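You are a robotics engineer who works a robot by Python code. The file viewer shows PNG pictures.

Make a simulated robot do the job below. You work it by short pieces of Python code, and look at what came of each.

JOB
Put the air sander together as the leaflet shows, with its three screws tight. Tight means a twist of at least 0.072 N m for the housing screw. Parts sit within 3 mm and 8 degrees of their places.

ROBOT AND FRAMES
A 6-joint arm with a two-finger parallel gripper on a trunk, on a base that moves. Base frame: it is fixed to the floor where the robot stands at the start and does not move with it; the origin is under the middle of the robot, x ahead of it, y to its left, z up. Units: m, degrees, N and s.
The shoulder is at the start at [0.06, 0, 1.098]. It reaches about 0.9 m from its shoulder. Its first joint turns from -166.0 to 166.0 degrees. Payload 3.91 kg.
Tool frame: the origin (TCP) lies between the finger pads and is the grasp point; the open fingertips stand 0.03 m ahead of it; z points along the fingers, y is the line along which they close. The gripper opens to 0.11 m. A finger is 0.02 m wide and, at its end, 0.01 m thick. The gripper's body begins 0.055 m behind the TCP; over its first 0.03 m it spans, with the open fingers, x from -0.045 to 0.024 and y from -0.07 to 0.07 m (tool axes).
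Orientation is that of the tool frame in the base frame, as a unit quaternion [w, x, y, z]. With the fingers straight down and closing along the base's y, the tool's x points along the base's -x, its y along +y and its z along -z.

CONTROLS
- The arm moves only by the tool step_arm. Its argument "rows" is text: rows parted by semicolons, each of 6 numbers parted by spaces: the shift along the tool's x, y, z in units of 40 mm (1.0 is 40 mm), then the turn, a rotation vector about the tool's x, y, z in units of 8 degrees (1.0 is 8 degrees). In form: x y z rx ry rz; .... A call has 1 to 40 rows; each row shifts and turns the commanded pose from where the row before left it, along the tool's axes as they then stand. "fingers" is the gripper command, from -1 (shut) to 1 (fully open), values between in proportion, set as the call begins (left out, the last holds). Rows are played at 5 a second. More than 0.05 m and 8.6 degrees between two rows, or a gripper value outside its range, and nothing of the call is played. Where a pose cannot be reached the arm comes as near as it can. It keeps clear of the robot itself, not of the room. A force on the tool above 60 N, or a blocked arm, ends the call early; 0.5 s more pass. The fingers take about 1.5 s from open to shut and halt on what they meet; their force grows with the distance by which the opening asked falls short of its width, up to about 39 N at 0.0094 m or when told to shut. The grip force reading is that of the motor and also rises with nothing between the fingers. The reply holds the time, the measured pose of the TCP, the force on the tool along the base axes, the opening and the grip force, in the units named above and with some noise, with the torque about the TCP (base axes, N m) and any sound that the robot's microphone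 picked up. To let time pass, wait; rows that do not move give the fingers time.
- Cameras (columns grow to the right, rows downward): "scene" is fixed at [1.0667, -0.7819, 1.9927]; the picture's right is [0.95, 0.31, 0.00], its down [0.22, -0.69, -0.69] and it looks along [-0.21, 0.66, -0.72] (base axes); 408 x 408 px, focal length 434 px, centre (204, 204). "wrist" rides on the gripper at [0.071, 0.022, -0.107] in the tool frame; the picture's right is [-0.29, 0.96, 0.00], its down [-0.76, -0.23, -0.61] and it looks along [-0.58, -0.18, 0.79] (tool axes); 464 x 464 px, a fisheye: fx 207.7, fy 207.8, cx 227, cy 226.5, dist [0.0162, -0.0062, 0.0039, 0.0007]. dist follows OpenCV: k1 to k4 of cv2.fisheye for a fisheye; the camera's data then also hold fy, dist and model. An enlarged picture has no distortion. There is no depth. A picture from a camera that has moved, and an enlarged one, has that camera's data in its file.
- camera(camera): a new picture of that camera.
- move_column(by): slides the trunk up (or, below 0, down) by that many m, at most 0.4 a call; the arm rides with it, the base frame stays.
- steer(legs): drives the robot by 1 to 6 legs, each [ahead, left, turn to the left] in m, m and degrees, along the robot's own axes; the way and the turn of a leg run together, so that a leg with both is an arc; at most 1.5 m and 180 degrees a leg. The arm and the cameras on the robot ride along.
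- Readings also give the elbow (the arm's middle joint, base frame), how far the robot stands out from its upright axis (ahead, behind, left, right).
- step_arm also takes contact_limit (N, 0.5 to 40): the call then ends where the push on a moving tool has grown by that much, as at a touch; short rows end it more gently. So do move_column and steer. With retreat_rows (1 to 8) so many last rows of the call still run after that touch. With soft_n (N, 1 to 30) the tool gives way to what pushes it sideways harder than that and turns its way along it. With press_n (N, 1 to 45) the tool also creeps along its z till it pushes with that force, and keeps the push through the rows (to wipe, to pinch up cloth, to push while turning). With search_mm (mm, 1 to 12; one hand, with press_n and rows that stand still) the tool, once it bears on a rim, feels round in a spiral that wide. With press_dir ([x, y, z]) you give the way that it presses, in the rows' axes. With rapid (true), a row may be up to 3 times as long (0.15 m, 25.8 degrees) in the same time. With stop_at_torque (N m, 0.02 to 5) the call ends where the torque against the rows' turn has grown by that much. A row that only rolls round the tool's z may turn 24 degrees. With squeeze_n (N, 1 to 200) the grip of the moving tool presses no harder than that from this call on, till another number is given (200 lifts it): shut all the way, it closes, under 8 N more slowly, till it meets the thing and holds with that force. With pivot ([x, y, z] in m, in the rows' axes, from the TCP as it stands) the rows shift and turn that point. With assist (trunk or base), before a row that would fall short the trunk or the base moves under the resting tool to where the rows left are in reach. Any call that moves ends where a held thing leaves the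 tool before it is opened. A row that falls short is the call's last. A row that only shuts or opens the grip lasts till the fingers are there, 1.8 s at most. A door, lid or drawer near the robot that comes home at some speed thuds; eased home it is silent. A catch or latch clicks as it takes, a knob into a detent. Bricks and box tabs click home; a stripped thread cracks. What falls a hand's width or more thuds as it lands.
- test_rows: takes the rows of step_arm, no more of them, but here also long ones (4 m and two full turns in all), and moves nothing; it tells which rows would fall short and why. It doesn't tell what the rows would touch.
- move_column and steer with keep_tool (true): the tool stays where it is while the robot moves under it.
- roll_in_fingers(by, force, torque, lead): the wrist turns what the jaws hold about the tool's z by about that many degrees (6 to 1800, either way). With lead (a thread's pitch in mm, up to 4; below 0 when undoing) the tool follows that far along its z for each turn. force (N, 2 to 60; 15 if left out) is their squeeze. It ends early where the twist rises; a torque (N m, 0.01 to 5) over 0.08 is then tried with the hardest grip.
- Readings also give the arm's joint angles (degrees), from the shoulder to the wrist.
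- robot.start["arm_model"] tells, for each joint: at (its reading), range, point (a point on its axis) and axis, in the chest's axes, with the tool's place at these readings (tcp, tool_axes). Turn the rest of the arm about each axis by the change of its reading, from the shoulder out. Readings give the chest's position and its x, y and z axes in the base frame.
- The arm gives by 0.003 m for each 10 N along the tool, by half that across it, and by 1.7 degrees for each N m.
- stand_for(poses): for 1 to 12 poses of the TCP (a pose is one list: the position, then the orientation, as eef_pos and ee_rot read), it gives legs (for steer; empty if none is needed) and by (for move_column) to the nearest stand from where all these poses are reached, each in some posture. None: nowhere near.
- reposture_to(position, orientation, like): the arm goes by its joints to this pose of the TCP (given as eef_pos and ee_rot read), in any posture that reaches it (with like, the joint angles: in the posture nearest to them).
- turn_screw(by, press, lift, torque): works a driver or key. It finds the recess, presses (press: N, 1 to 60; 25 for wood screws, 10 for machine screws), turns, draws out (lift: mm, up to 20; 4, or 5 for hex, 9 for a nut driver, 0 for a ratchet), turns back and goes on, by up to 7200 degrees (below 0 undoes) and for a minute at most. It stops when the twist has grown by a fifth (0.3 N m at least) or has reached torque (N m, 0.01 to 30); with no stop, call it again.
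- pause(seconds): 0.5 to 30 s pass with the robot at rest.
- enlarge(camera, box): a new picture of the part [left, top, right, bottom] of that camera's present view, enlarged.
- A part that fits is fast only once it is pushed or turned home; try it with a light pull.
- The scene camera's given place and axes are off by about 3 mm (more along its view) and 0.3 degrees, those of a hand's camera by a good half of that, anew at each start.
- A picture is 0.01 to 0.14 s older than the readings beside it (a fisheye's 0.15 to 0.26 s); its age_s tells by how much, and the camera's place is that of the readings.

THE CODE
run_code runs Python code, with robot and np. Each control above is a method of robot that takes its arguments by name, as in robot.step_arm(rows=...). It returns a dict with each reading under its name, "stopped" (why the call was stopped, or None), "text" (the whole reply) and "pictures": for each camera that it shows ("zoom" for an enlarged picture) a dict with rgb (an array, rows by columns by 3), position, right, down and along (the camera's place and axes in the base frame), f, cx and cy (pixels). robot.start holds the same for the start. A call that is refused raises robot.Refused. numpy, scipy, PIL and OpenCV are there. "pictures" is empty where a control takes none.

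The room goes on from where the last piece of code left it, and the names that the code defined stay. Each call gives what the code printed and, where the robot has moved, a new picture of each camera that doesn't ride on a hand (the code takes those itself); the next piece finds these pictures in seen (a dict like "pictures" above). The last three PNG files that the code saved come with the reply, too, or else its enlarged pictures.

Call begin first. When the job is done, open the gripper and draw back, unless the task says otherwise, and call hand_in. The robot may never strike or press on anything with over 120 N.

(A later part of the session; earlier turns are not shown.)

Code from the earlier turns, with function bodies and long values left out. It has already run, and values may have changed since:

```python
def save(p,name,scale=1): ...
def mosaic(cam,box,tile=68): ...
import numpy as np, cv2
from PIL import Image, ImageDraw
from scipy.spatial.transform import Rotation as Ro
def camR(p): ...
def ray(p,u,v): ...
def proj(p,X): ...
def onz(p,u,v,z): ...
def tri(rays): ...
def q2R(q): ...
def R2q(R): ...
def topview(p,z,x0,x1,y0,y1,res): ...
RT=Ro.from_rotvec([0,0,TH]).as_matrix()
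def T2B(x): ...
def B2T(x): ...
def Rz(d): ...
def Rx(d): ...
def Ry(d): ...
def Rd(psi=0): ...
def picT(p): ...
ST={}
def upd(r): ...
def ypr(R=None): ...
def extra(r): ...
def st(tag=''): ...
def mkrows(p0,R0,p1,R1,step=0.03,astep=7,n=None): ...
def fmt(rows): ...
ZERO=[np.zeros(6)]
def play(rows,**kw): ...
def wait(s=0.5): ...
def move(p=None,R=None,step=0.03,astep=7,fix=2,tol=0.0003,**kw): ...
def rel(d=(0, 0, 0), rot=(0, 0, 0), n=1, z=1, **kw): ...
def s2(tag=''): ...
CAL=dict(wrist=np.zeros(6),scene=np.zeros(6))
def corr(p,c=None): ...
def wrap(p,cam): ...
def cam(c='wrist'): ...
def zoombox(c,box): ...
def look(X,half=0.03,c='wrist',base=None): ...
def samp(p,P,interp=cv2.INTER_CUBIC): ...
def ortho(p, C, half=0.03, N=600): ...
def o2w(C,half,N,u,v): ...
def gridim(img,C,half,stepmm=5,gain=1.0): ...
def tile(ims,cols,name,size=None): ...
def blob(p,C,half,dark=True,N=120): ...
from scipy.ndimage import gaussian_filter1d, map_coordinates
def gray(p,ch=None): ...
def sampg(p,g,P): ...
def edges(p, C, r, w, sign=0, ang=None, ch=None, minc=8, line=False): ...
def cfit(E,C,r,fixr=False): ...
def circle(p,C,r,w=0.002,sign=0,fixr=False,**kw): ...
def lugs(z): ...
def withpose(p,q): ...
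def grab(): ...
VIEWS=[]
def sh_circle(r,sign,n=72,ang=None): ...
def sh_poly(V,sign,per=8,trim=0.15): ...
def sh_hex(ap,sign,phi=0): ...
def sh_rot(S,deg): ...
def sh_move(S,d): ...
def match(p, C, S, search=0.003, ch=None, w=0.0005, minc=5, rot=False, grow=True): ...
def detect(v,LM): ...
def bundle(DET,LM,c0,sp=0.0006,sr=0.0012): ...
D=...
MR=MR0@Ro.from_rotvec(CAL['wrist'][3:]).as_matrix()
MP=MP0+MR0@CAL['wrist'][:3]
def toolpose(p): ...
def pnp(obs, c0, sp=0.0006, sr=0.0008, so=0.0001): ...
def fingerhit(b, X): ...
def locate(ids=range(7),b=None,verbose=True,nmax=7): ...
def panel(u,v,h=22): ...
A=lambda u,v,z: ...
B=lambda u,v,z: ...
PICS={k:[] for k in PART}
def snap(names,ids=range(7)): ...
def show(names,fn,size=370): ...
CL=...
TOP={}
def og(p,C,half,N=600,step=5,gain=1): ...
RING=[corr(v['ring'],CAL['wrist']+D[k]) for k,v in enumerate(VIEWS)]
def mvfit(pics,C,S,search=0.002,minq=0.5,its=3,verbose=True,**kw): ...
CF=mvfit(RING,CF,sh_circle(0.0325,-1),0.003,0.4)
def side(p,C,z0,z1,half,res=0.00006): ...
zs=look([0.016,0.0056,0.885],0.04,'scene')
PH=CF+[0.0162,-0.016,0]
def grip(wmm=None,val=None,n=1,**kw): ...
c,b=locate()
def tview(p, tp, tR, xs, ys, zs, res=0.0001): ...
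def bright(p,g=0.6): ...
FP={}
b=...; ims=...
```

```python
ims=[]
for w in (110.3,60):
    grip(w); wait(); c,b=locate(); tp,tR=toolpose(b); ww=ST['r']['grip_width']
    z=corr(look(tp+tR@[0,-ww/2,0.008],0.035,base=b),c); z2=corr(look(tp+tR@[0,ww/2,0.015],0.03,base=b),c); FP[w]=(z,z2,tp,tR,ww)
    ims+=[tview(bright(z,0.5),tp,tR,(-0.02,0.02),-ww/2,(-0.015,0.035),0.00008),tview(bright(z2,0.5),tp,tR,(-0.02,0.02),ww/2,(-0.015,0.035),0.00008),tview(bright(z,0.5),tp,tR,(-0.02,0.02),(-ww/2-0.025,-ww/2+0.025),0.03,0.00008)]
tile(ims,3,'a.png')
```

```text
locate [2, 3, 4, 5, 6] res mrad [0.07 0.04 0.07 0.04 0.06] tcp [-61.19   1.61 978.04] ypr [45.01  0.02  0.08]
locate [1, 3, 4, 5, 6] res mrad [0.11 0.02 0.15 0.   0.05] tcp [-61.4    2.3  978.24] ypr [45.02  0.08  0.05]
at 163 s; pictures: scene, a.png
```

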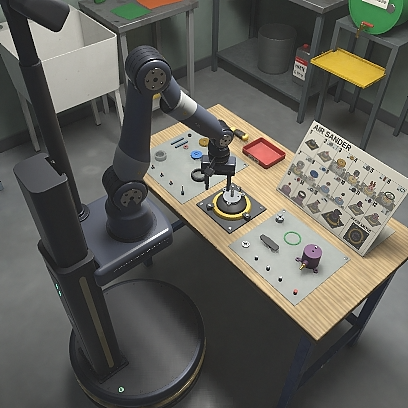

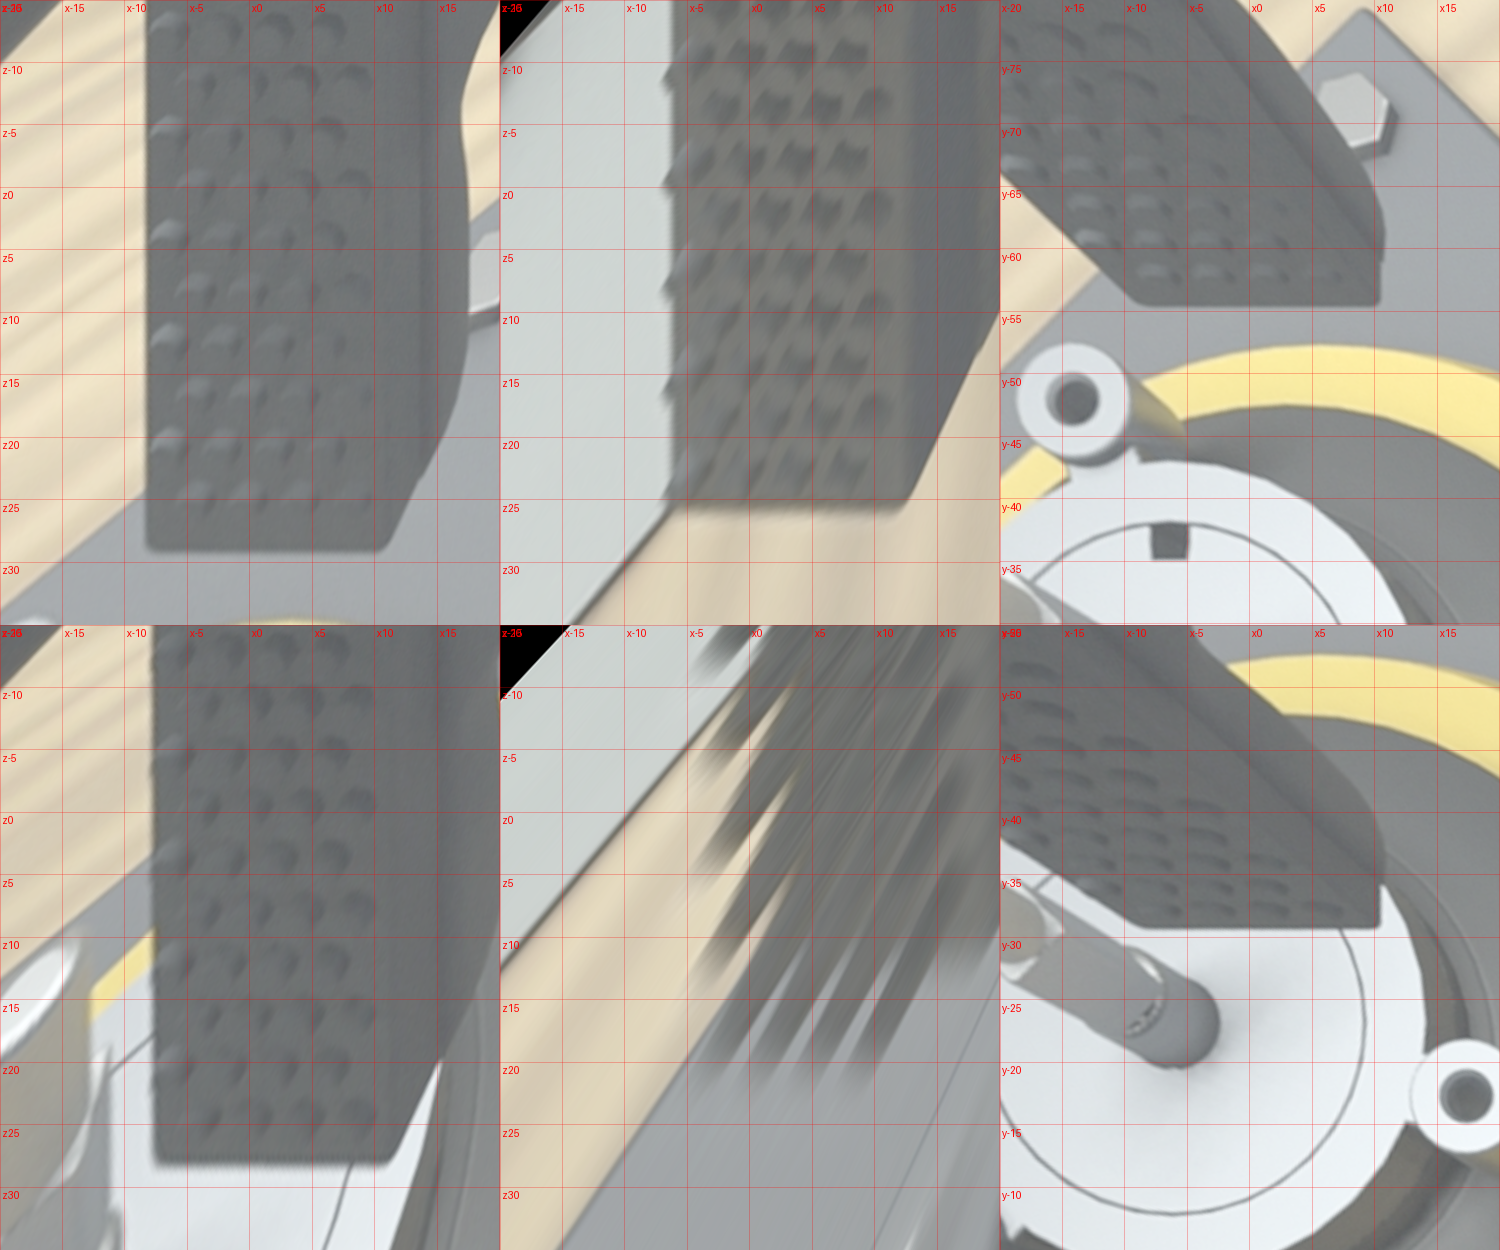

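```python
grip(40)
move([-0.05,-0.13,0.93],Rd(0),fix=0); wait()
def tloc(ids=(3,5,1,2,6,0,4),nmax=4,verbose=False):
    c,b=locate(ids,nmax=nmax,verbose=verbose); p,R=toolpose(b); ST['tp']=p; ST['tR']=R; ST['c']=c; ST['b']=b; return p,R
p0,R0=tloc(verbose=True); cum=np.zeros(3)
for d in [(0.3,0,-3),(0.3,0,-3),(0.3,0,-3),(0,0.3,-3),(0,0.3,-3),(0,0,-3),(0,0,-3),(-0.3,-0.3,-3),(0,0,3),(0,0,3),(0,0,-3),(0,0,-3)]:
    rel(np.array(d)/1000); wait(); cum+=d; p,R=tloc()
    print(cum,'true-cmd',np.round((p-p0)*1000-cum,2),'read-cmd',np.round((ST['p']-p0)*1000-cum,2),np.round(ypr(R),2))
tile([ST['b']['rgb']],1,'a.png')
```

```text
locate [3, 2, 6] res mrad [0.01 0.03 0.03] tcp [ -49.55 -129.9   928.63] ypr [0.22 0.14 0.37]
[ 0.3  0.  -3. ] true-cmd [ 0.69 -0.03  0.49] read-cmd [1.54 0.35 1.97] [0.24 0.19 0.37]
[ 0.6  0.  -6. ] true-cmd [ 0.84 -0.07  1.26] read-cmd [-0.32  0.2   1.17] [0.21 0.18 0.34]
[ 0.9  0.  -9. ] true-cmd [ 1.17 -0.19  0.67] read-cmd [ 1.47 -0.5   0.77] [0.24 0.23 0.38]
[  0.9   0.3 -12. ] true-cmd [0.79 0.2  0.27] read-cmd [0.61 0.2  1.07] [0.26 0.22 0.37]
[  0.9   0.6 -15. ] true-cmd [ 0.39 -0.42  0.44] read-cmd [ 1.15 -0.59  1.37] [0.24 0.21 0.36]
[  0.9   0.6 -18. ] true-cmd [0.7  0.06 0.54] read-cmd [0.67 0.17 0.57] [0.26 0.15 0.34]
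[  0.9   0.6 -21. ] true-cmd [ 1.24 -0.09  1.05] read-cmd [1.17 0.13 2.47] [0.27 0.14 0.38]
[  0.6   0.3 -24. ] true-cmd [0.44 0.04 0.7 ] read-cmd [1.13 1.16 0.97] [0.24 0.12 0.37]
[  0.6   0.3 -21. ] true-cmd [ 1.21 -0.08  0.51] read-cmd [ 1.12 -0.5   0.97] [0.24 0.17 0.35]
[  0.6   0.3 -18. ] true-cmd [ 0.89 -0.38  0.36] read-cmd [ 0.65 -0.32  0.57] [0.25 0.23 0.35]
[  0.6   0.3 -21. ] true-cmd [1.   0.11 0.57] read-cmd [0.98 0.83 1.17] [0.24 0.12 0.35]
[  0.6   0.3 -24. ] true-cmd [1.34 0.36 0.41] read-cmd [ 2.22 -0.75  1.07] [0.24 0.16 0.33]
at 179 s; pictures: scene, a.png
```

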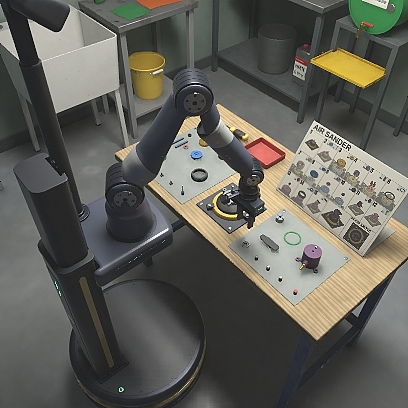

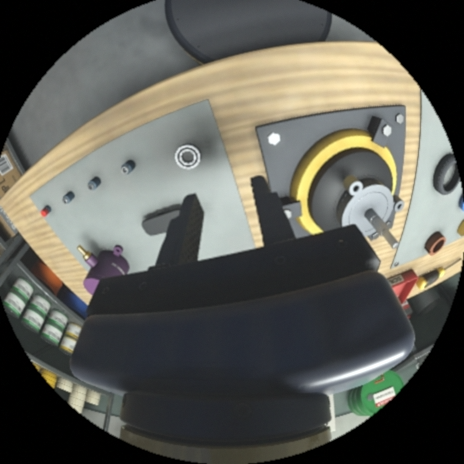

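```python
grip(6)
move([-0.03,-0.146,0.845],Rd(0),fix=0); wait(); p,R=tloc(nmax=7,verbose=True); st()
r=play(mkrows(np.zeros(3),ST['R'],np.array([0,0,-0.018]),ST['R'],n=36),contact_limit=2.5); st()
wait(); st(); p,R=tloc(nmax=7,verbose=True)
z=corr(look(p+R@[0,0,0.025],0.03,base=ST['b']),ST['c'])
s=look(p+R@[0,0,0.025],0.05,'scene')
tile([z['rgb'],s['rgb']],2,'a.png',700)
```

```text
locate [3] res mrad [0.] tcp [ -31.43 -145.03  843.99] ypr [-0.29 -0.39 -0.27]
 t=182 p(mm) [ -31.3 -145.   843.7] ypr [-0.31 -0.4  -0.22] F [-0.8 -0.   0.1] M [-0.01  0.01 -0.01] w=6.5 gf 0.1  mean force: [-0.68, -0.21, -0.2]
 t=187 p(mm) [ -31.5 -145.5  832.9] ypr [-0.31 -0.4  -0.22] F [ 0.5 -1.9  1.7] M [-0.05  0.02  0.  ] w=6.4 gf 0.0 STOP:stopped in row 27: the force on the tool changed by as much as was asked; the commanded pose now lies on the row's line, as far along as the tool got joints allow a turn about the tool's z of: [200.0, -140.0] | stopped in row 27: the force on the tool changed by as much as was asked; the commanded pose now lies on the row's line, as far along as the tool got
 t=188 p(mm) [ -31.5 -145.5  832.9] ypr [-0.31 -0.4  -0.22] F [ 1.2 -1.7  1.2] M [-0.01  0.02  0.  ] w=6.4 gf 0.1  mean force: [1.2, -0.52, 1.81]
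locate [3] res mrad [0.] tcp [ -31.75 -145.64  833.29] ypr [-0.32 -0.42 -0.27]
at 188 s; pictures: scene, a.png
```

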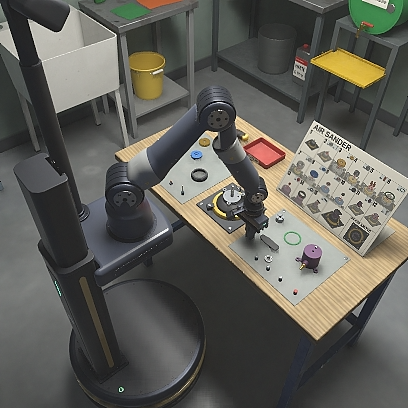

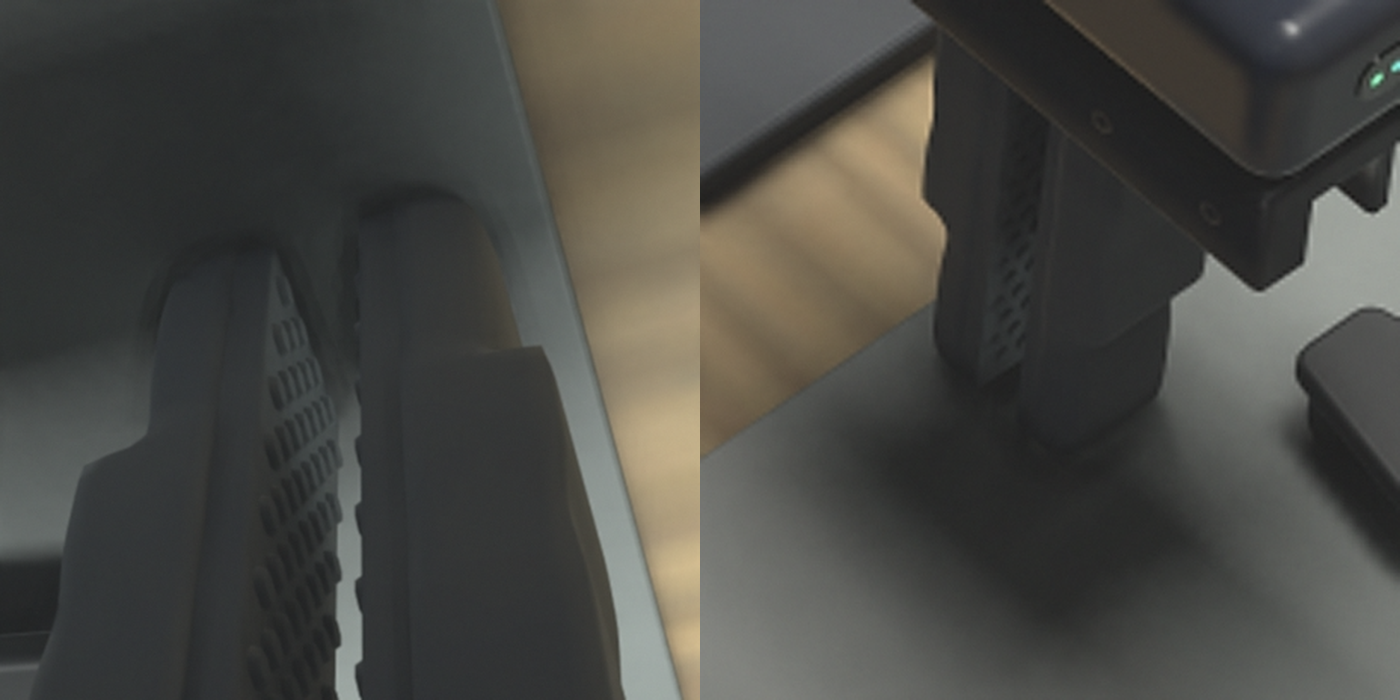

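```python
rel((0,0,0.03)); grip(40)
lib8=r'''
FL=np.diag([-1.,1,-1])
def toH(p):
    q=dict(p); q['position']=FL@MP; q['right'],q['down'],q['along']=(FL@MR).T; return q
def withz(S,z=0): return np.c_[S[:,:5],np.full(len(S),z)]
def findedges(p,C,R,S,w,ch=None,minc=5):
    g=gray(p,ch); px=np.linalg.norm(C-p['position'])/p['f']; ww=max(w,3*px); rs=np.linspace(-ww,ww,41); dr=rs[1]-rs[0]; sg=max(0.9*px/dr,1)
    L=np.stack([S[:,0,None]+S[:,2,None]*rs,S[:,1,None]+S[:,3,None]*rs,S[:,5,None]+0*rs],-1)
    v=sampg(p,g,C+L@R.T); d=gaussian_filter1d(v,sg,axis=1,order=1,mode='nearest')*sg*4
    d=np.where(S[:,4,None]==0,np.abs(d),d*S[:,4,None]); ok=~np.isnan(d).any(1); d=np.nan_to_num(d)
    k=np.argmax(d,1); ii=np.arange(len(S)); ok&=(k>1)&(k<39)&(d[ii,k]>minc); k=np.clip(k,1,39)
    off=rs[k]+dr*(d[ii,k-1]-d[ii,k+1])/(2*(d[ii,k-1]-2*d[ii,k]+d[ii,k+1])-1e-12)
    X=C+np.stack([S[:,0]+S[:,2]*off,S[:,1]+S[:,3]*off,S[:,5]],-1)@R.T
    return X[ok]-p['position'],S[ok],px
def fit3(pics,C,R,S,sz=0.001,st_=1.0,sy=0.01,w=0.0005,ch=None,minc=5,verbose=True,tag=''):
    # pose of an outline from one or more pictures; priors: sz (m), st_ (deg, tilt), sy (deg, turn)
    if S.shape[1]==5: S=withz(S)
    C0=np.array(C,float); R0=np.array(R); x=np.zeros(7)
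    pose=lambda x:(C0+x[:3]*1e-3,Ro.from_rotvec(np.radians(x[3:6])).as_matrix()@R0)
    for it in range(3):
        C,R=pose(x); E=[findedges(p,C,R,S,w if it==0 else w*0.6,ch,minc) for p in pics]
        def res(x):
            C,R=pose(x); out=[[x[2]*1e-3/sz,x[3]/st_,x[4]/st_,x[5]/sy,x[6]/0.05]]
            for p,(Dv,s,px) in zip(pics,E):
                o=(p['position']-C)@R; d=Dv@R; q=o+d*((s[:,5]-o[2])/d[:,2])[:,None]
                out.append((((q[:,:2]-s[:,:2])*s[:,2:4]).sum(1)+x[6]*1e-3*s[:,4])/max(px*0.5,0.00008))
            return np.concatenate(out)
        for k in range(6):
            f=res(x); J=np.stack([(res(x+np.eye(7)[j]*1e-3)-f)/1e-3 for j in range(7)],1); W=np.ones(len(f)); W[5:]=1/np.sqrt(1+(f[5:]/(1 if k or it else 5))**2)
            x=x-np.linalg.lstsq(J*W[:,None],f*W,rcond=None)[0]
    f=res(x); sd=np.sqrt(np.diag(np.linalg.pinv((J*W[:,None]).T@(J*W[:,None])))); C,R=pose(x)
    if verbose: print(tag,'C',np.round(C*1000,2),'yaw,pitch,roll',np.round(Ro.from_matrix(R).as_euler('zyx',degrees=True),2),'sd',np.round(sd[:6],2),'inl %d/%d'%((np.abs(f[5:])<1.5).sum(),len(S)*len(pics)),'bias %.2f'%x[6])
    return C,R
def overlay(p,C,R,S,size=700,g=0.7):
    if S.shape[1]==5: S=withz(S)
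    im=Image.fromarray(bright(p,g)['rgb']).resize((size,size),Image.LANCZOS); d=ImageDraw.Draw(im); k=size/p['rgb'].shape[0]
    for u,v in proj(p,C+S[:,[0,1,5]]@R.T)*k: d.ellipse([u-1,v-1,u+1,v+1],fill=(255,0,0))
    return im
def rings(*a): return np.concatenate([sh_circle(r/1000,s) for r,s in a])
def radii(pics,C,lst,**kw):
    for r,s in lst:
        v=[circle(p,C,r/1000,0.0006,s,**kw) for p in pics]; print(r,s,[round(x[1]*1000,2) if x else None for x in v])
'''
exec(lib8)
C=mvfit(PICS['brg'],TOP['brg'],rings((12.75,-1),(11.0,1),(8.45,-1),(7.0,1)),grow=False); TOP['brg']=C
radii(PICS['brg'],C,[(12.75,-1),(11.0,1),(8.45,-1),(7.0,1)])
```

```text
[ -69.6  -163.29  809.39] n 4 err [0.07 0.01 0.03 0.05] grow 0.0 turn 0.0
12.75 -1 [np.float64(12.67), np.float64(12.67), np.float64(12.64), np.float64(12.66)]
11.0 1 [np.float64(10.98), np.float64(10.95), np.float64(10.97), np.float64(10.95)]
8.45 -1 [np.float64(8.38), np.float64(8.4), np.float64(8.37), np.float64(8.38)]
7.0 1 [np.float64(7.03), np.float64(7.0), np.float64(7.03), np.float64(7.0)]
at 189 s; pictures: scene
```

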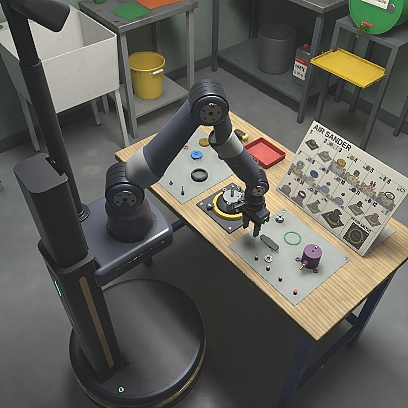

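```python
lib9=r'''
def lookH(X,half):
    # enlarged wrist picture of a point given in the hand frame H (origin TCP, z up, x away from the camera)
    b=toH(dict(ST['b0'])) if 'b0' in ST else None
    if b is None: ST['b0']=cam(); b=toH(ST['b0'])
    return look(X,half,base=b)
def seeH(X,half,S,yaw=0,search=0.003,sz=0.0007,st_=0.5,sy=0.01,ch=None,tag='H',**kw):
    z=lookH(X,half); h=toH(z); X=np.array(X,float)
    if search:
        m=match(h,X,sh_rot(S,yaw),search,ch=ch,grow=False)
        if m: X=m[0]
    C,R=fit3([h],X,Rz(yaw),S,sz=sz,st_=st_,sy=sy,ch=ch,tag=tag,**kw); ST['z']=z; ST['h']=h
    return C,R
def HR(R=None): return (ST['R'] if R is None else R)@FL
def relH(d,yaw=0,**kw): return rel(HR()@np.array(d,float),(0,0,yaw),**kw)
def level(psi):
    # turn the commanded pose upright, by the mean of the readings
    b=cam(); R=camR(b)@MR.T; rv=np.degrees(Ro.from_matrix(Rd(psi)@R.T).as_rotvec()); return rv
def travel(p,psi,zsafe=0.97,step=0.03):
    p=np.array(p,float)
    if ST['p'][2]<zsafe-0.002:
        r=rel((0,0,zsafe-ST['p'][2]),n=int(np.ceil((zsafe-ST['p'][2])/0.02)),z=0)
        if r['stopped']: return r
    y0=ypr()[0]; pm=np.array([p[0],p[1],max(zsafe,p[2])])
    if abs(psi-y0)>170:
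        r=move((ST['p']+pm)/2,Rd((psi+y0)/2),fix=0,step=step)
        if r['stopped']: return r
    r=move(pm,Rd(psi),fix=0,step=step)
    if r['stopped']: return r
    wait(); return rel(p-ST['p'],level(psi),n=max(1,int(np.ceil((pm[2]-p[2])/0.02))))
def down(dz,lim=3,step=0.001,d=(0,0),**kw):
    n=int(min(39,max(1,np.ceil(abs(dz)/step))))
    return play(mkrows(np.zeros(3),ST['R'],np.array([d[0],d[1],-dz]),ST['R'],n=n)+ZERO,contact_limit=lim,**kw)
def st(tag=''):
    r=ST['r']; e=[s for s in extra(r).split(' | ') if not s.startswith('joints allow') and not s.startswith('mean force') and s!=r['stopped']]
    F=np.array(r['mean force'])@RT if 'mean force' in r else ST['F']
    print(tag,'t=%.0f'%r['clock'],'p',np.round(ST['p']*1000,1),'ypr',np.round(ypr(),1),'F',np.round(F,1),'M',np.round(ST['M'],2),'w=%.1f'%(r['grip_width']*1000),'gf',r['gripper_force'],'STOP:%s'%r['stopped'][:150] if r['stopped'] else '',' | '.join(e))
'''
exec(lib9)
SBRG=rings((12.66,-1),(10.96,1),(8.38,-1),(7.02,1))
travel([*TOP['brg'][:2],0.85],0,zsafe=0.86); wait(); st()
C,R=seeH(HR().T@(TOP['brg']-ST['p']),0.022,SBRG)
relH([C[0],C[1],C[2]+0.0255],n=3); wait(); st()
C,R=seeH([0,0,-0.0255],0.022,SBRG)
overlay(ST['h'],C,R,SBRG).save('a.png')
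```

```text
t=192 p [ -69.7 -162.7  850.2] ypr [0.2 0.1 0.1] F [0.4 0.3 0. ] M [ 0.01  0.02 -0.01] w=39.6 gf 0.0  
H C [  0.2   -0.65 -40.8 ] yaw,pitch,roll [ 0.  0. -0.] sd [0.   0.   0.7  0.5  0.5  0.01] inl 0/288 bias 0.00
 t=193 p [ -70.6 -163.9  833.8] ypr [0.2 0.1 0.1] F [ 0.3 -0.1 -0.1] M [-0.01 -0.01 -0.01] w=39.6 gf 0.0  
H C [ -0.13   0.11 -25.5 ] yaw,pitch,roll [ 0.  0. -0.] sd [0.25 0.21 0.7  0.5  0.5  0.01] inl 1/288 bias 0.00
at 193 s; pictures: scene, a.png
```

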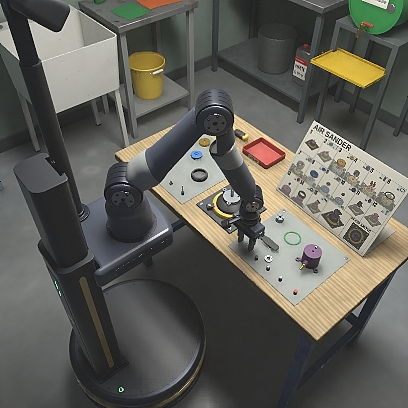

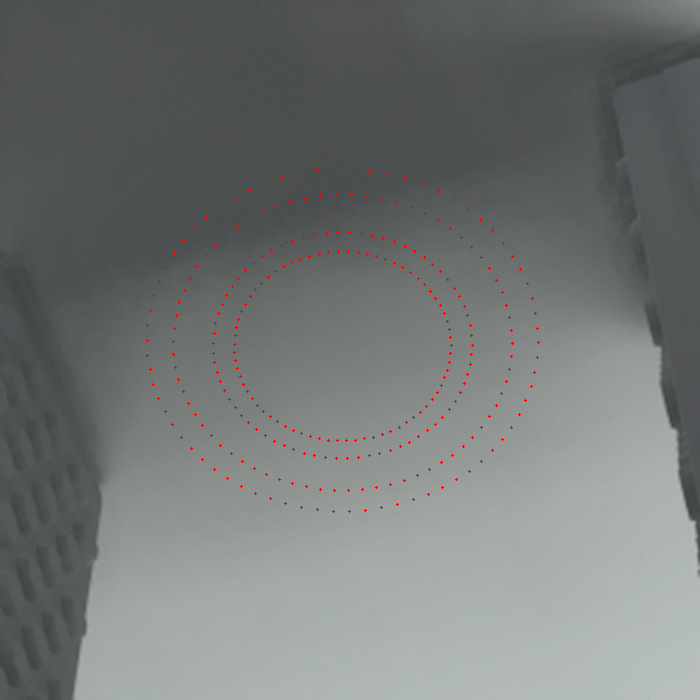

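```python
s=look([-0.05,-0.22,0.81],0.13,'scene'); b=cam(); tile([s['rgb'],b['rgb']],2,'a.png',900)
import glob,os
fs=sorted(glob.glob('*.png'),key=os.path.getmtime); print(len(fs),fs[-25:])
```

```text
3 ['c.png', 'b.png', 'a.png']
at 193 s; pictures: a.png
```

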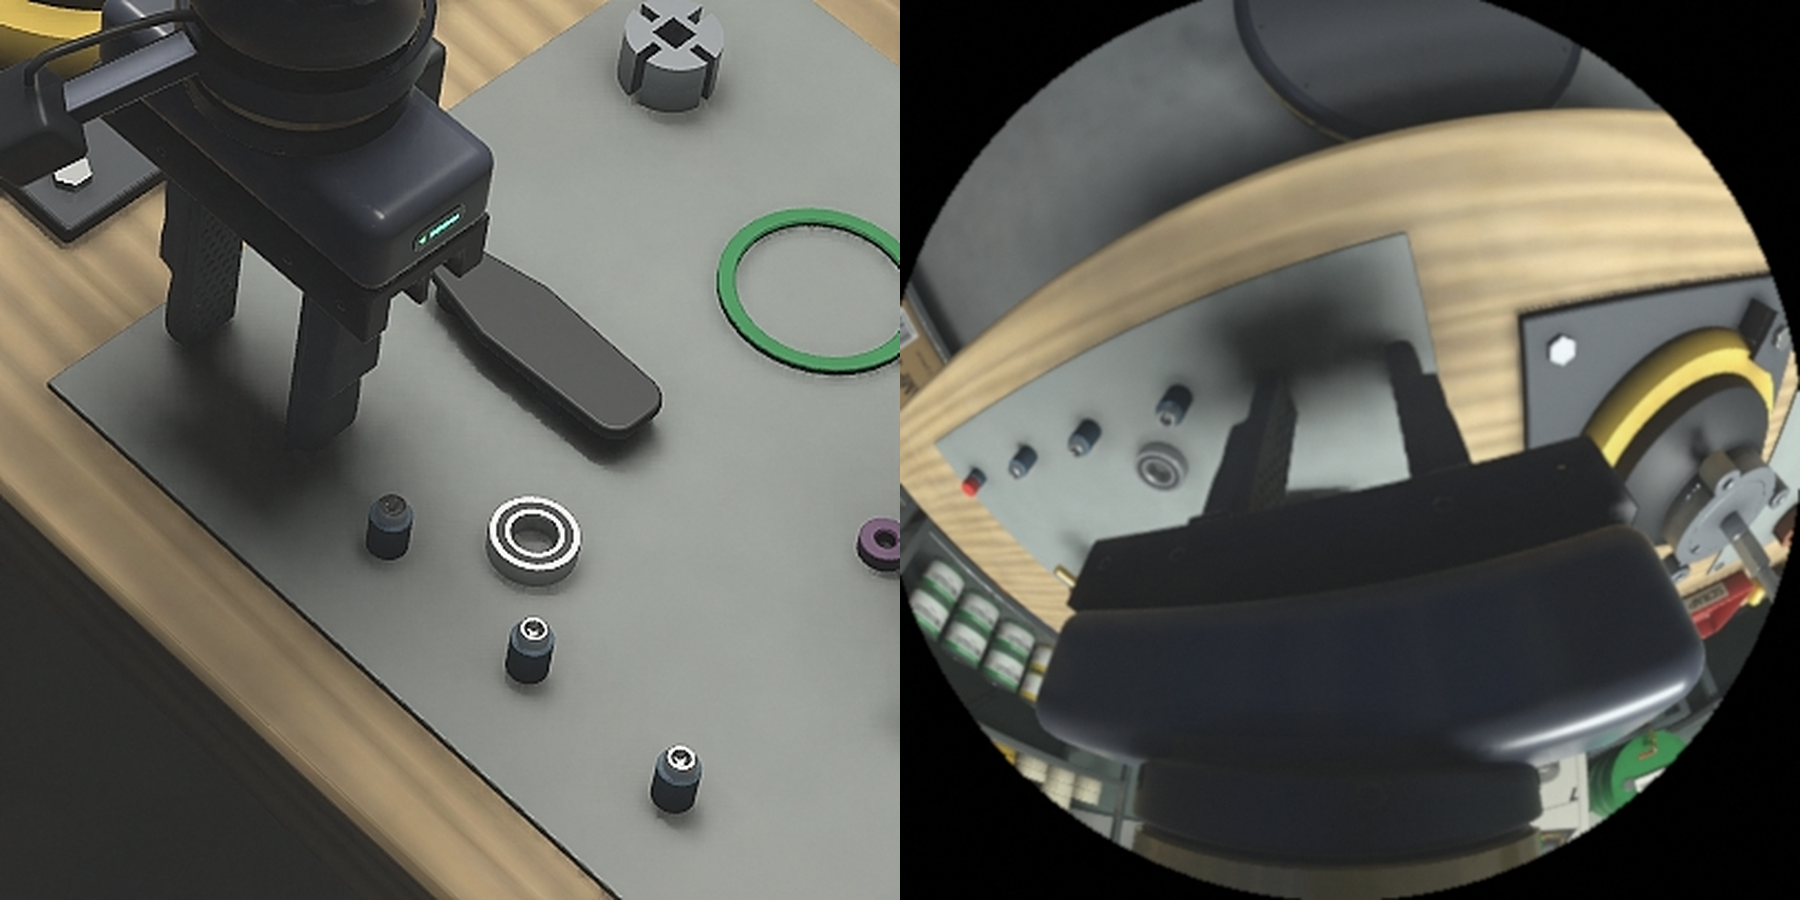

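```python
X=onz(s,534*408/900,534*408/900,0.8094); print(X); TOP['brg']=X
lib10=r'''
_fit3=fit3
def seeH(X,half,S,yaw=0,search=0.003,sz=0.0007,st_=0.5,sy=0.01,ch=None,tag='H',need=0.35,**kw):
    z=lookH(X,half); h=toH(z); X=np.array(X,float); ST['z']=z; ST['h']=h
    if search:
        m=match(h,X,sh_rot(S,yaw),search,ch=ch,grow=False)
        if m: X=m[0]
    C,R=fit3([h],X,Rz(yaw),S,sz=sz,st_=st_,sy=sy,ch=ch,tag=tag,**kw)
    n=len(findedges(h,C,R,S if S.shape[1]==6 else withz(S),0.0002,ch)[1])
    if n<need*len(S):
        overlay(h,C,R,S).save('fail.png'); raise RuntimeError('outline not found: %d of %d'%(n,len(S)))
    return C,R
def inH(X): return HR().T@(np.asarray(X,float)-ST['p'])
'''
exec(lib10)
travel([*TOP['brg'][:2],0.865],0,zsafe=0.88); wait(); st()
C,R=seeH(inH(TOP['brg']),0.022,SBRG); im1=overlay(ST['h'],C,R,SBRG)
b=cam(); tile([im1,b['rgb']],2,'a.png',700)
```

```text
[-0.0536 -0.258   0.8094]
 t=197 p [ -53.9 -259.   863.3] ypr [-0.3  0.2 -0.3] F [-0.1 -0.1 -0.5] M [-0.02  0.03 -0.02] w=39.6 gf 0.0  
H C [  0.24   0.2  -54.62] yaw,pitch,roll [-0.    0.02  0.18] sd [0.06 0.02 0.13 0.16 0.16 0.01] inl 284/288 bias -0.01
at 197 s; pictures: scene, a.png
```

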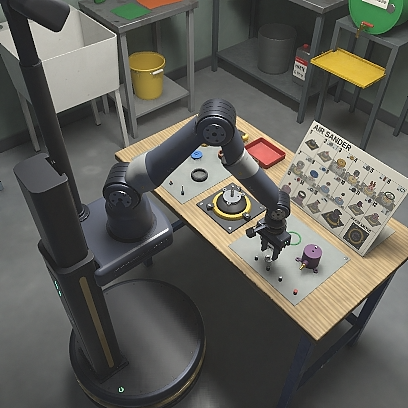

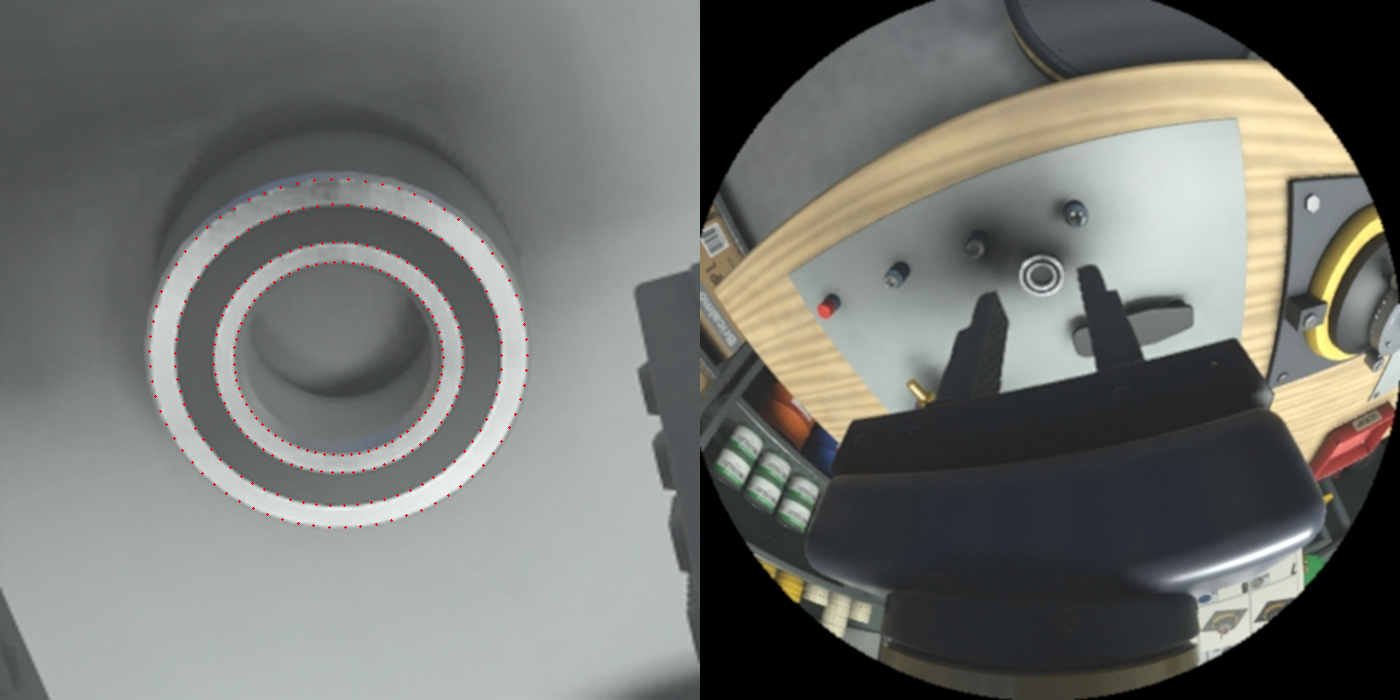

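```python
relH([C[0],C[1],C[2]+0.0247],n=4); wait(); st()
C,R=seeH([0,0,-0.0247],0.022,SBRG)
if np.hypot(C[0],C[1])>0.0006: relH([C[0],C[1],0]); wait(); C,R=seeH([0,0,-0.0247],0.022,SBRG)
grip(val=-1,squeeze_n=15); wait(); st()
C,R=seeH(C,0.022,SBRG,st_=2)
rel((0,0,0.03),n=3); wait(); st()
C,R=seeH(C,0.022,SBRG,st_=2); HC,HRr=C,R
overlay(ST['h'],C,R,SBRG).save('a.png')
```

```text
t=199 p [ -54.  -257.7  834.6] ypr [-0.3  0.2 -0.3] F [0.1 0.3 0.1] M [ 0.01 -0.    0.  ] w=39.6 gf 0.1  
H C [ -0.     0.08 -24.95] yaw,pitch,roll [-0.    0.13  0.07] sd [0.07 0.02 0.13 0.15 0.16 0.01] inl 200/288 bias -0.01
 t=200 p [ -53.5 -257.9  834.7] ypr [-0.3  0.3 -0.1] F [0.  0.2 1.7] M [ 0.02 -0.03 -0.01] w=25.0 gf 12.2  
H C [ -0.03   0.17 -25.02] yaw,pitch,roll [ 0.   -0.21  0.07] sd [0.07 0.02 0.14 0.17 0.18 0.01] inl 188/288 bias -0.01
 t=202 p [ -51.8 -259.3  865. ] ypr [-0.3  0.3  0. ] F [ 0.3  0.3 -0.1] M [-0.03  0.03 -0.05] w=25.0 gf 12.5  
H C [ -0.     0.16 -25.09] yaw,pitch,roll [ 0.   -0.27  0.07] sd [0.08 0.02 0.14 0.17 0.18 0.01] inl 199/288 bias -0.01
at 202 s; pictures: scene, a.png
```

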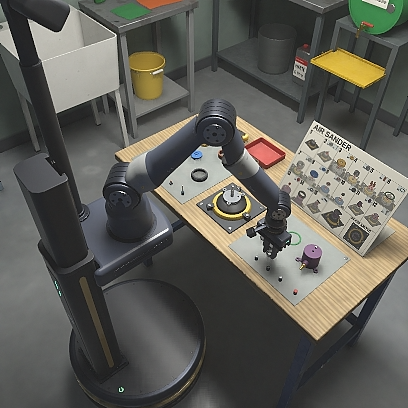

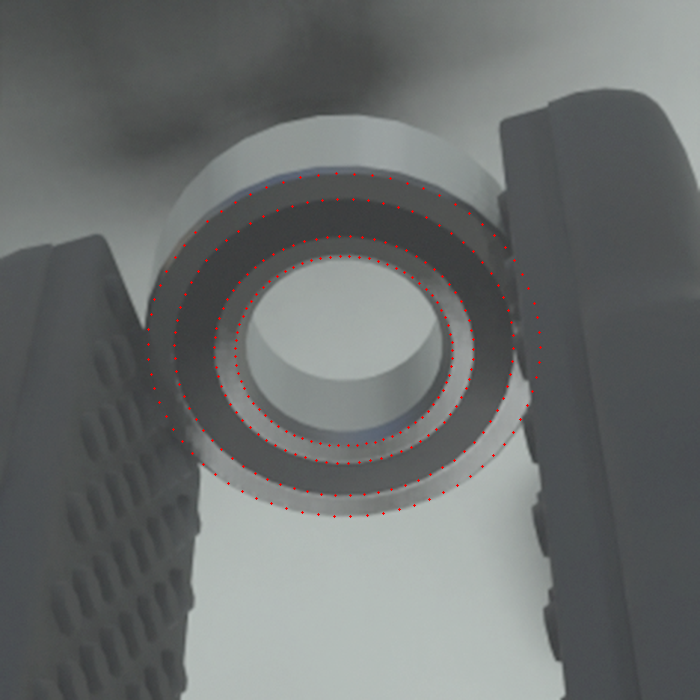

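```python
lib11=r'''
LID=[2,3,6,5,4,0,1,9,7,8]
def where(HC,HRr=None,ids=None,nmax=6,verbose=True):
    p,R=tloc(LID if ids is None else ids,nmax,verbose); H=R@FL
    return p+H@HC,(H if HRr is None else H@HRr)
def align(HC,HRr,xy,yaw=None,tol=0.00025,tries=4,dz=0,tilt=True,**kw):
    for i in range(tries):
        X,Rw=where(HC,HRr,**kw); e=np.r_[np.array(xy)[:2]-X[:2],0]; ang=Ro.from_matrix(Rw).as_euler('zyx',degrees=True)
        rv=np.degrees(np.cross(Rw[:,2],[0,0,1]))*tilt
        if yaw is not None: rv[2]=(yaw-ang[0]+180)%360-180
        print('  part',np.round(X*1000,2),'ypr',np.round(ang,2),'err',np.round(e[:2]*1000,2))
        if (np.linalg.norm(e)<tol and np.linalg.norm(rv)<0.6) or i==tries-1: break
        if np.linalg.norm(rv)<0.4: rv*=0
        arm=X-ST['tp']; d=e+arm-Ro.from_rotvec(np.radians(rv)).as_matrix()@arm
        rel(d+[0,0,0.002],rv,z=0); rel((0,0,-0.002+dz)); wait()
    return X,Rw
'''
exec(lib11)
travel([CF[0],CF[1],0.952],0,zsafe=0.975); wait(); st()
HC,HRr=seeH(HC,0.022,SBRG,st_=2)
X,Rw=align(HC,HRr,CF)
s=look(X,0.04,'scene'); tile([overlay(ST['h'],HC,HRr,SBRG),overlay(s,X,Rw,SBRG)],2,'a.png')
```

```text
t=208 p [ 16.6   5.4 952.5] ypr [-0.1 -0.3 -0.3] F [ 0.  -0.2 -0.4] M [-0.   -0.01  0.01] w=25.0 gf 12.1  
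H C [  0.01   0.17 -25.06] yaw,pitch,roll [ 0.   -0.17  0.07] sd [0.07 0.02 0.13 0.16 0.17 0.01] inl 217/288 bias -0.01
locate [2, 3, 6, 5, 4, 0] res mrad [0.08 0.05 0.03 0.04 0.07 0.03] tcp [ 17.25   6.01 952.45] ypr [-0.2  -0.33 -0.24]
  part [ 17.4    6.07 927.39] ypr [-0.2  -0.49 -0.18] err [-1.37 -0.49]
locate [2, 3, 6, 5, 4, 0] res mrad [0.11 0.08 0.03 0.03 0.06 0.07] tcp [ 16.12   5.61 952.  ] ypr [-0.2   0.14  0.06]
  part [ 16.07   5.81 926.95] ypr [-0.2  -0.03  0.13] err [-0.04 -0.22]
at 209 s; pictures: scene, a.png
```

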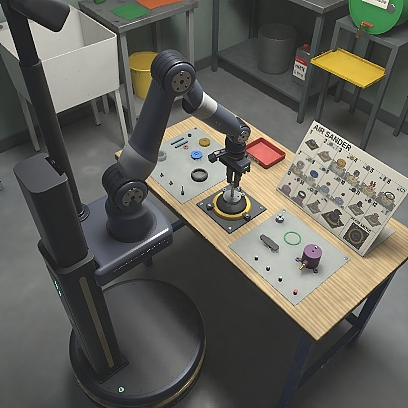

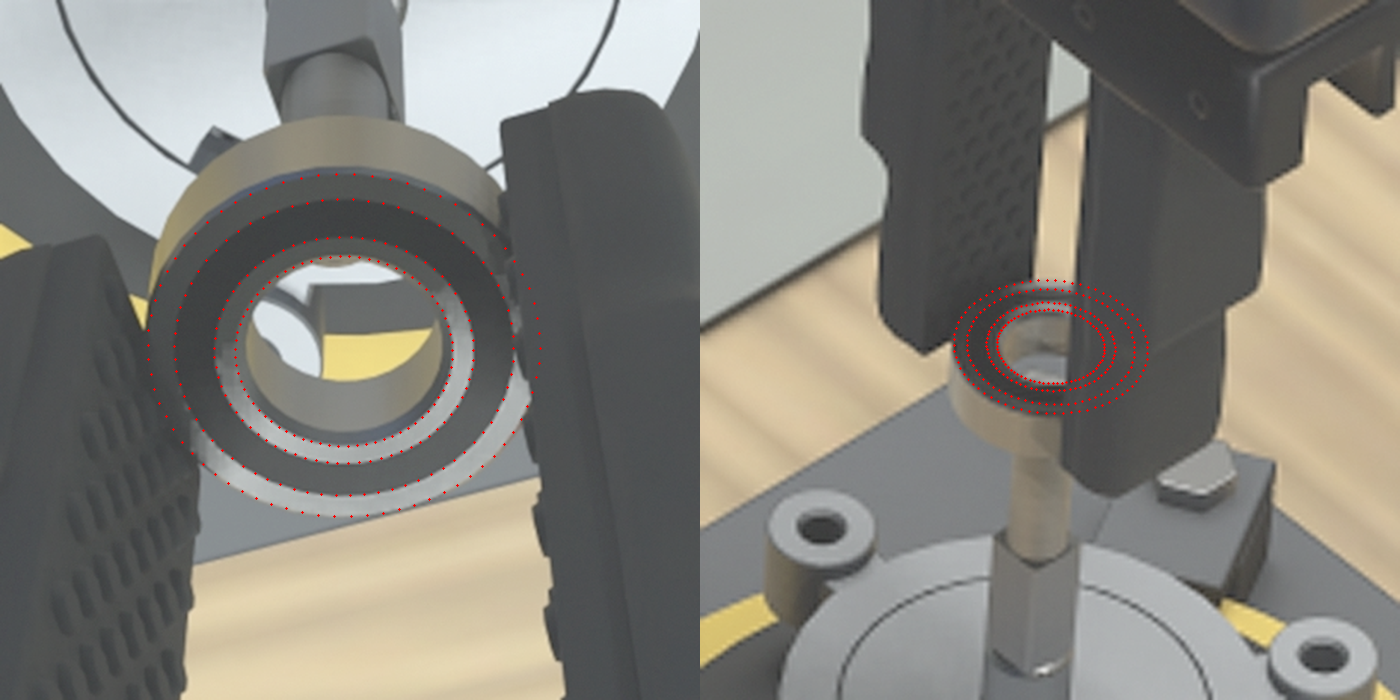

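```python
r=down(0.024,lim=3); wait(); st()
if not r['stopped']:
    X,Rw=align(HC,HRr,CF)
    r=down(X[2]-0.008-0.8605-0.002,lim=4); wait(); st()
    X,Rw=where(HC,HRr); print(X*1000)
C,R=seeH(HC,0.022,SBRG,st_=2)
s=look(X,0.04,'scene'); tile([overlay(ST['h'],C,R,SBRG),overlay(s,X,Rw,SBRG)],2,'a.png')
```

```text
t=215 p [ 16.1   6.3 928.8] ypr [-0.3  0.1  0.1] F [ 0.3 -0.1 -0.3] M [ 0.01 -0.03 -0.01] w=25.0 gf 12.7  
locate [2, 3, 6, 5, 4, 0] res mrad [0.06 0.02 0.17 0.01 0.02 0.03] tcp [ 15.88   5.96 927.77] ypr [-0.21  0.07  0.02]
  part [ 15.86   6.14 902.71] ypr [-0.21 -0.1   0.09] err [ 0.17 -0.55]
locate [2, 3, 6, 5, 4, 0] res mrad [0.04 0.04 0.11 0.02 0.01 0.01] tcp [ 15.78   5.53 928.07] ypr [-0.2   0.07  0.02]
  part [ 15.75   5.71 903.02] ypr [-0.2  -0.1   0.09] err [ 0.28 -0.13]
locate [2, 3, 6, 5, 4, 0] res mrad [0.07 0.04 0.17 0.01 0.01 0.02] tcp [ 16.19   5.65 928.03] ypr [-0.21  0.08  0.02]
  part [ 16.16   5.83 902.98] ypr [-0.21 -0.09  0.09] err [-0.13 -0.24]
locate [2, 3, 6, 5, 4, 0] res mrad [0.04 0.03 0.08 0.04 0.04 0.01] tcp [ 16.21   4.52 928.04] ypr [-0.2   0.09  0.05]
  part [ 16.18   4.71 902.99] ypr [-0.2  -0.08  0.11] err [-0.15  0.87]
 t=228 p [ 16.9   4.5 895.9] ypr [-0.3  0.1  0.1] F [ 0.5 -0.2  0.1] M [ 0.   -0.02  0.04] w=25.0 gf 11.6  
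locate [2, 3, 6, 5, 4, 0] res mrad [0.06 0.05 0.1  0.   0.04 0.02] tcp [ 16.35   5.34 895.52] ypr [-0.2   0.07  0.02]
[ 16.3294   5.5214 870.469 ]
H C [  0.02   0.16 -25.05] yaw,pitch,roll [-0.    0.54  0.22] sd [0.08 0.03 0.14 0.18 0.21 0.01] inl 161/288 bias -0.03
at 228 s; pictures: scene, a.png
```

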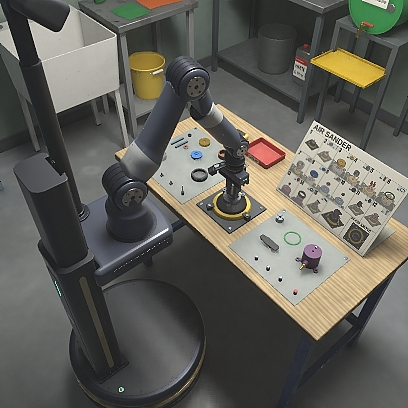

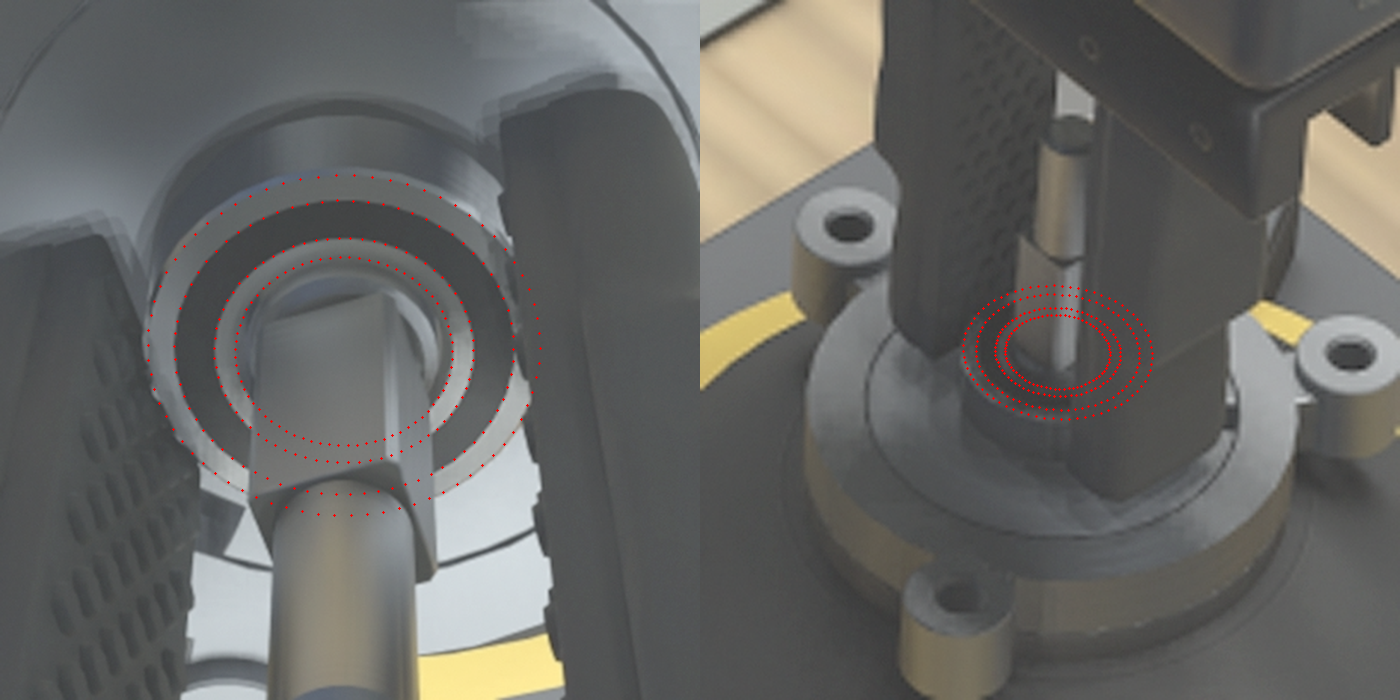

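```python
r=down(0.005,lim=7,step=0.0005); wait(); st()
C,R=seeH(HC,0.022,SBRG,st_=2); X,Rw=where(C,R); print(X*1000)
rel((0,0,0.001)); grip(34); wait(); st()
rel((0,0,0.07),n=7); wait(); st()
p,R=tloc(LID,6,True); z=corr(look(CF,0.03,base=ST['b']),ST['c']); s=look(CF,0.04,'scene')
C,R=fit3([z,s],CF+[0,0,0.008],np.eye(3),SBRG,sz=0.002,st_=3,tag='seated')
tile([overlay(z,C,R,SBRG),overlay(s,C,R,SBRG)],2,'a.png')
```

```text
t=231 p [ 16.1   5.6 893.4] ypr [-0.3  0.1  0.1] F [-0.  -0.6  1.7] M [ 0.03 -0.01  0.02] w=25.0 gf 12.3  
H C [ -0.07   0.18 -24.91] yaw,pitch,roll [-0.    0.18  0.07] sd [0.08 0.03 0.14 0.18 0.23 0.01] inl 164/288 bias -0.03
locate [2, 3, 6, 5, 4, 0] res mrad [0.14 0.01 0.14 0.02 0.02 0.01] tcp [ 16.3    5.33 893.65] ypr [-0.19  0.04  0.02]
[ 16.2177   5.52   868.7413]
 t=232 p [ 15.1   4.  894.9] ypr [-0.3  0.3  0. ] F [ 0.2 -0.4  0.1] M [0.06 0.02 0.01] w=33.7 gf 0.1  
 t=234 p [ 16.1   4.7 964.4] ypr [-0.3  0.3  0. ] F [-0.1  0.1  0. ] M [ 0.01  0.03 -0.01] w=33.7 gf 0.0  
locate [2, 3, 6, 5, 0, 9] res mrad [0.18 0.07 0.04 0.03 0.04 0.09] tcp [ 16.46   5.03 965.08] ypr [-0.19  0.14  0.01]
seated C [ 15.97   5.62 868.57] yaw,pitch,roll [-0.    0.26  0.13] sd [0.01 0.01 0.02 0.14 0.13 0.01] inl 394/576 bias -0.00
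at 235 s; pictures: scene, a.png
```

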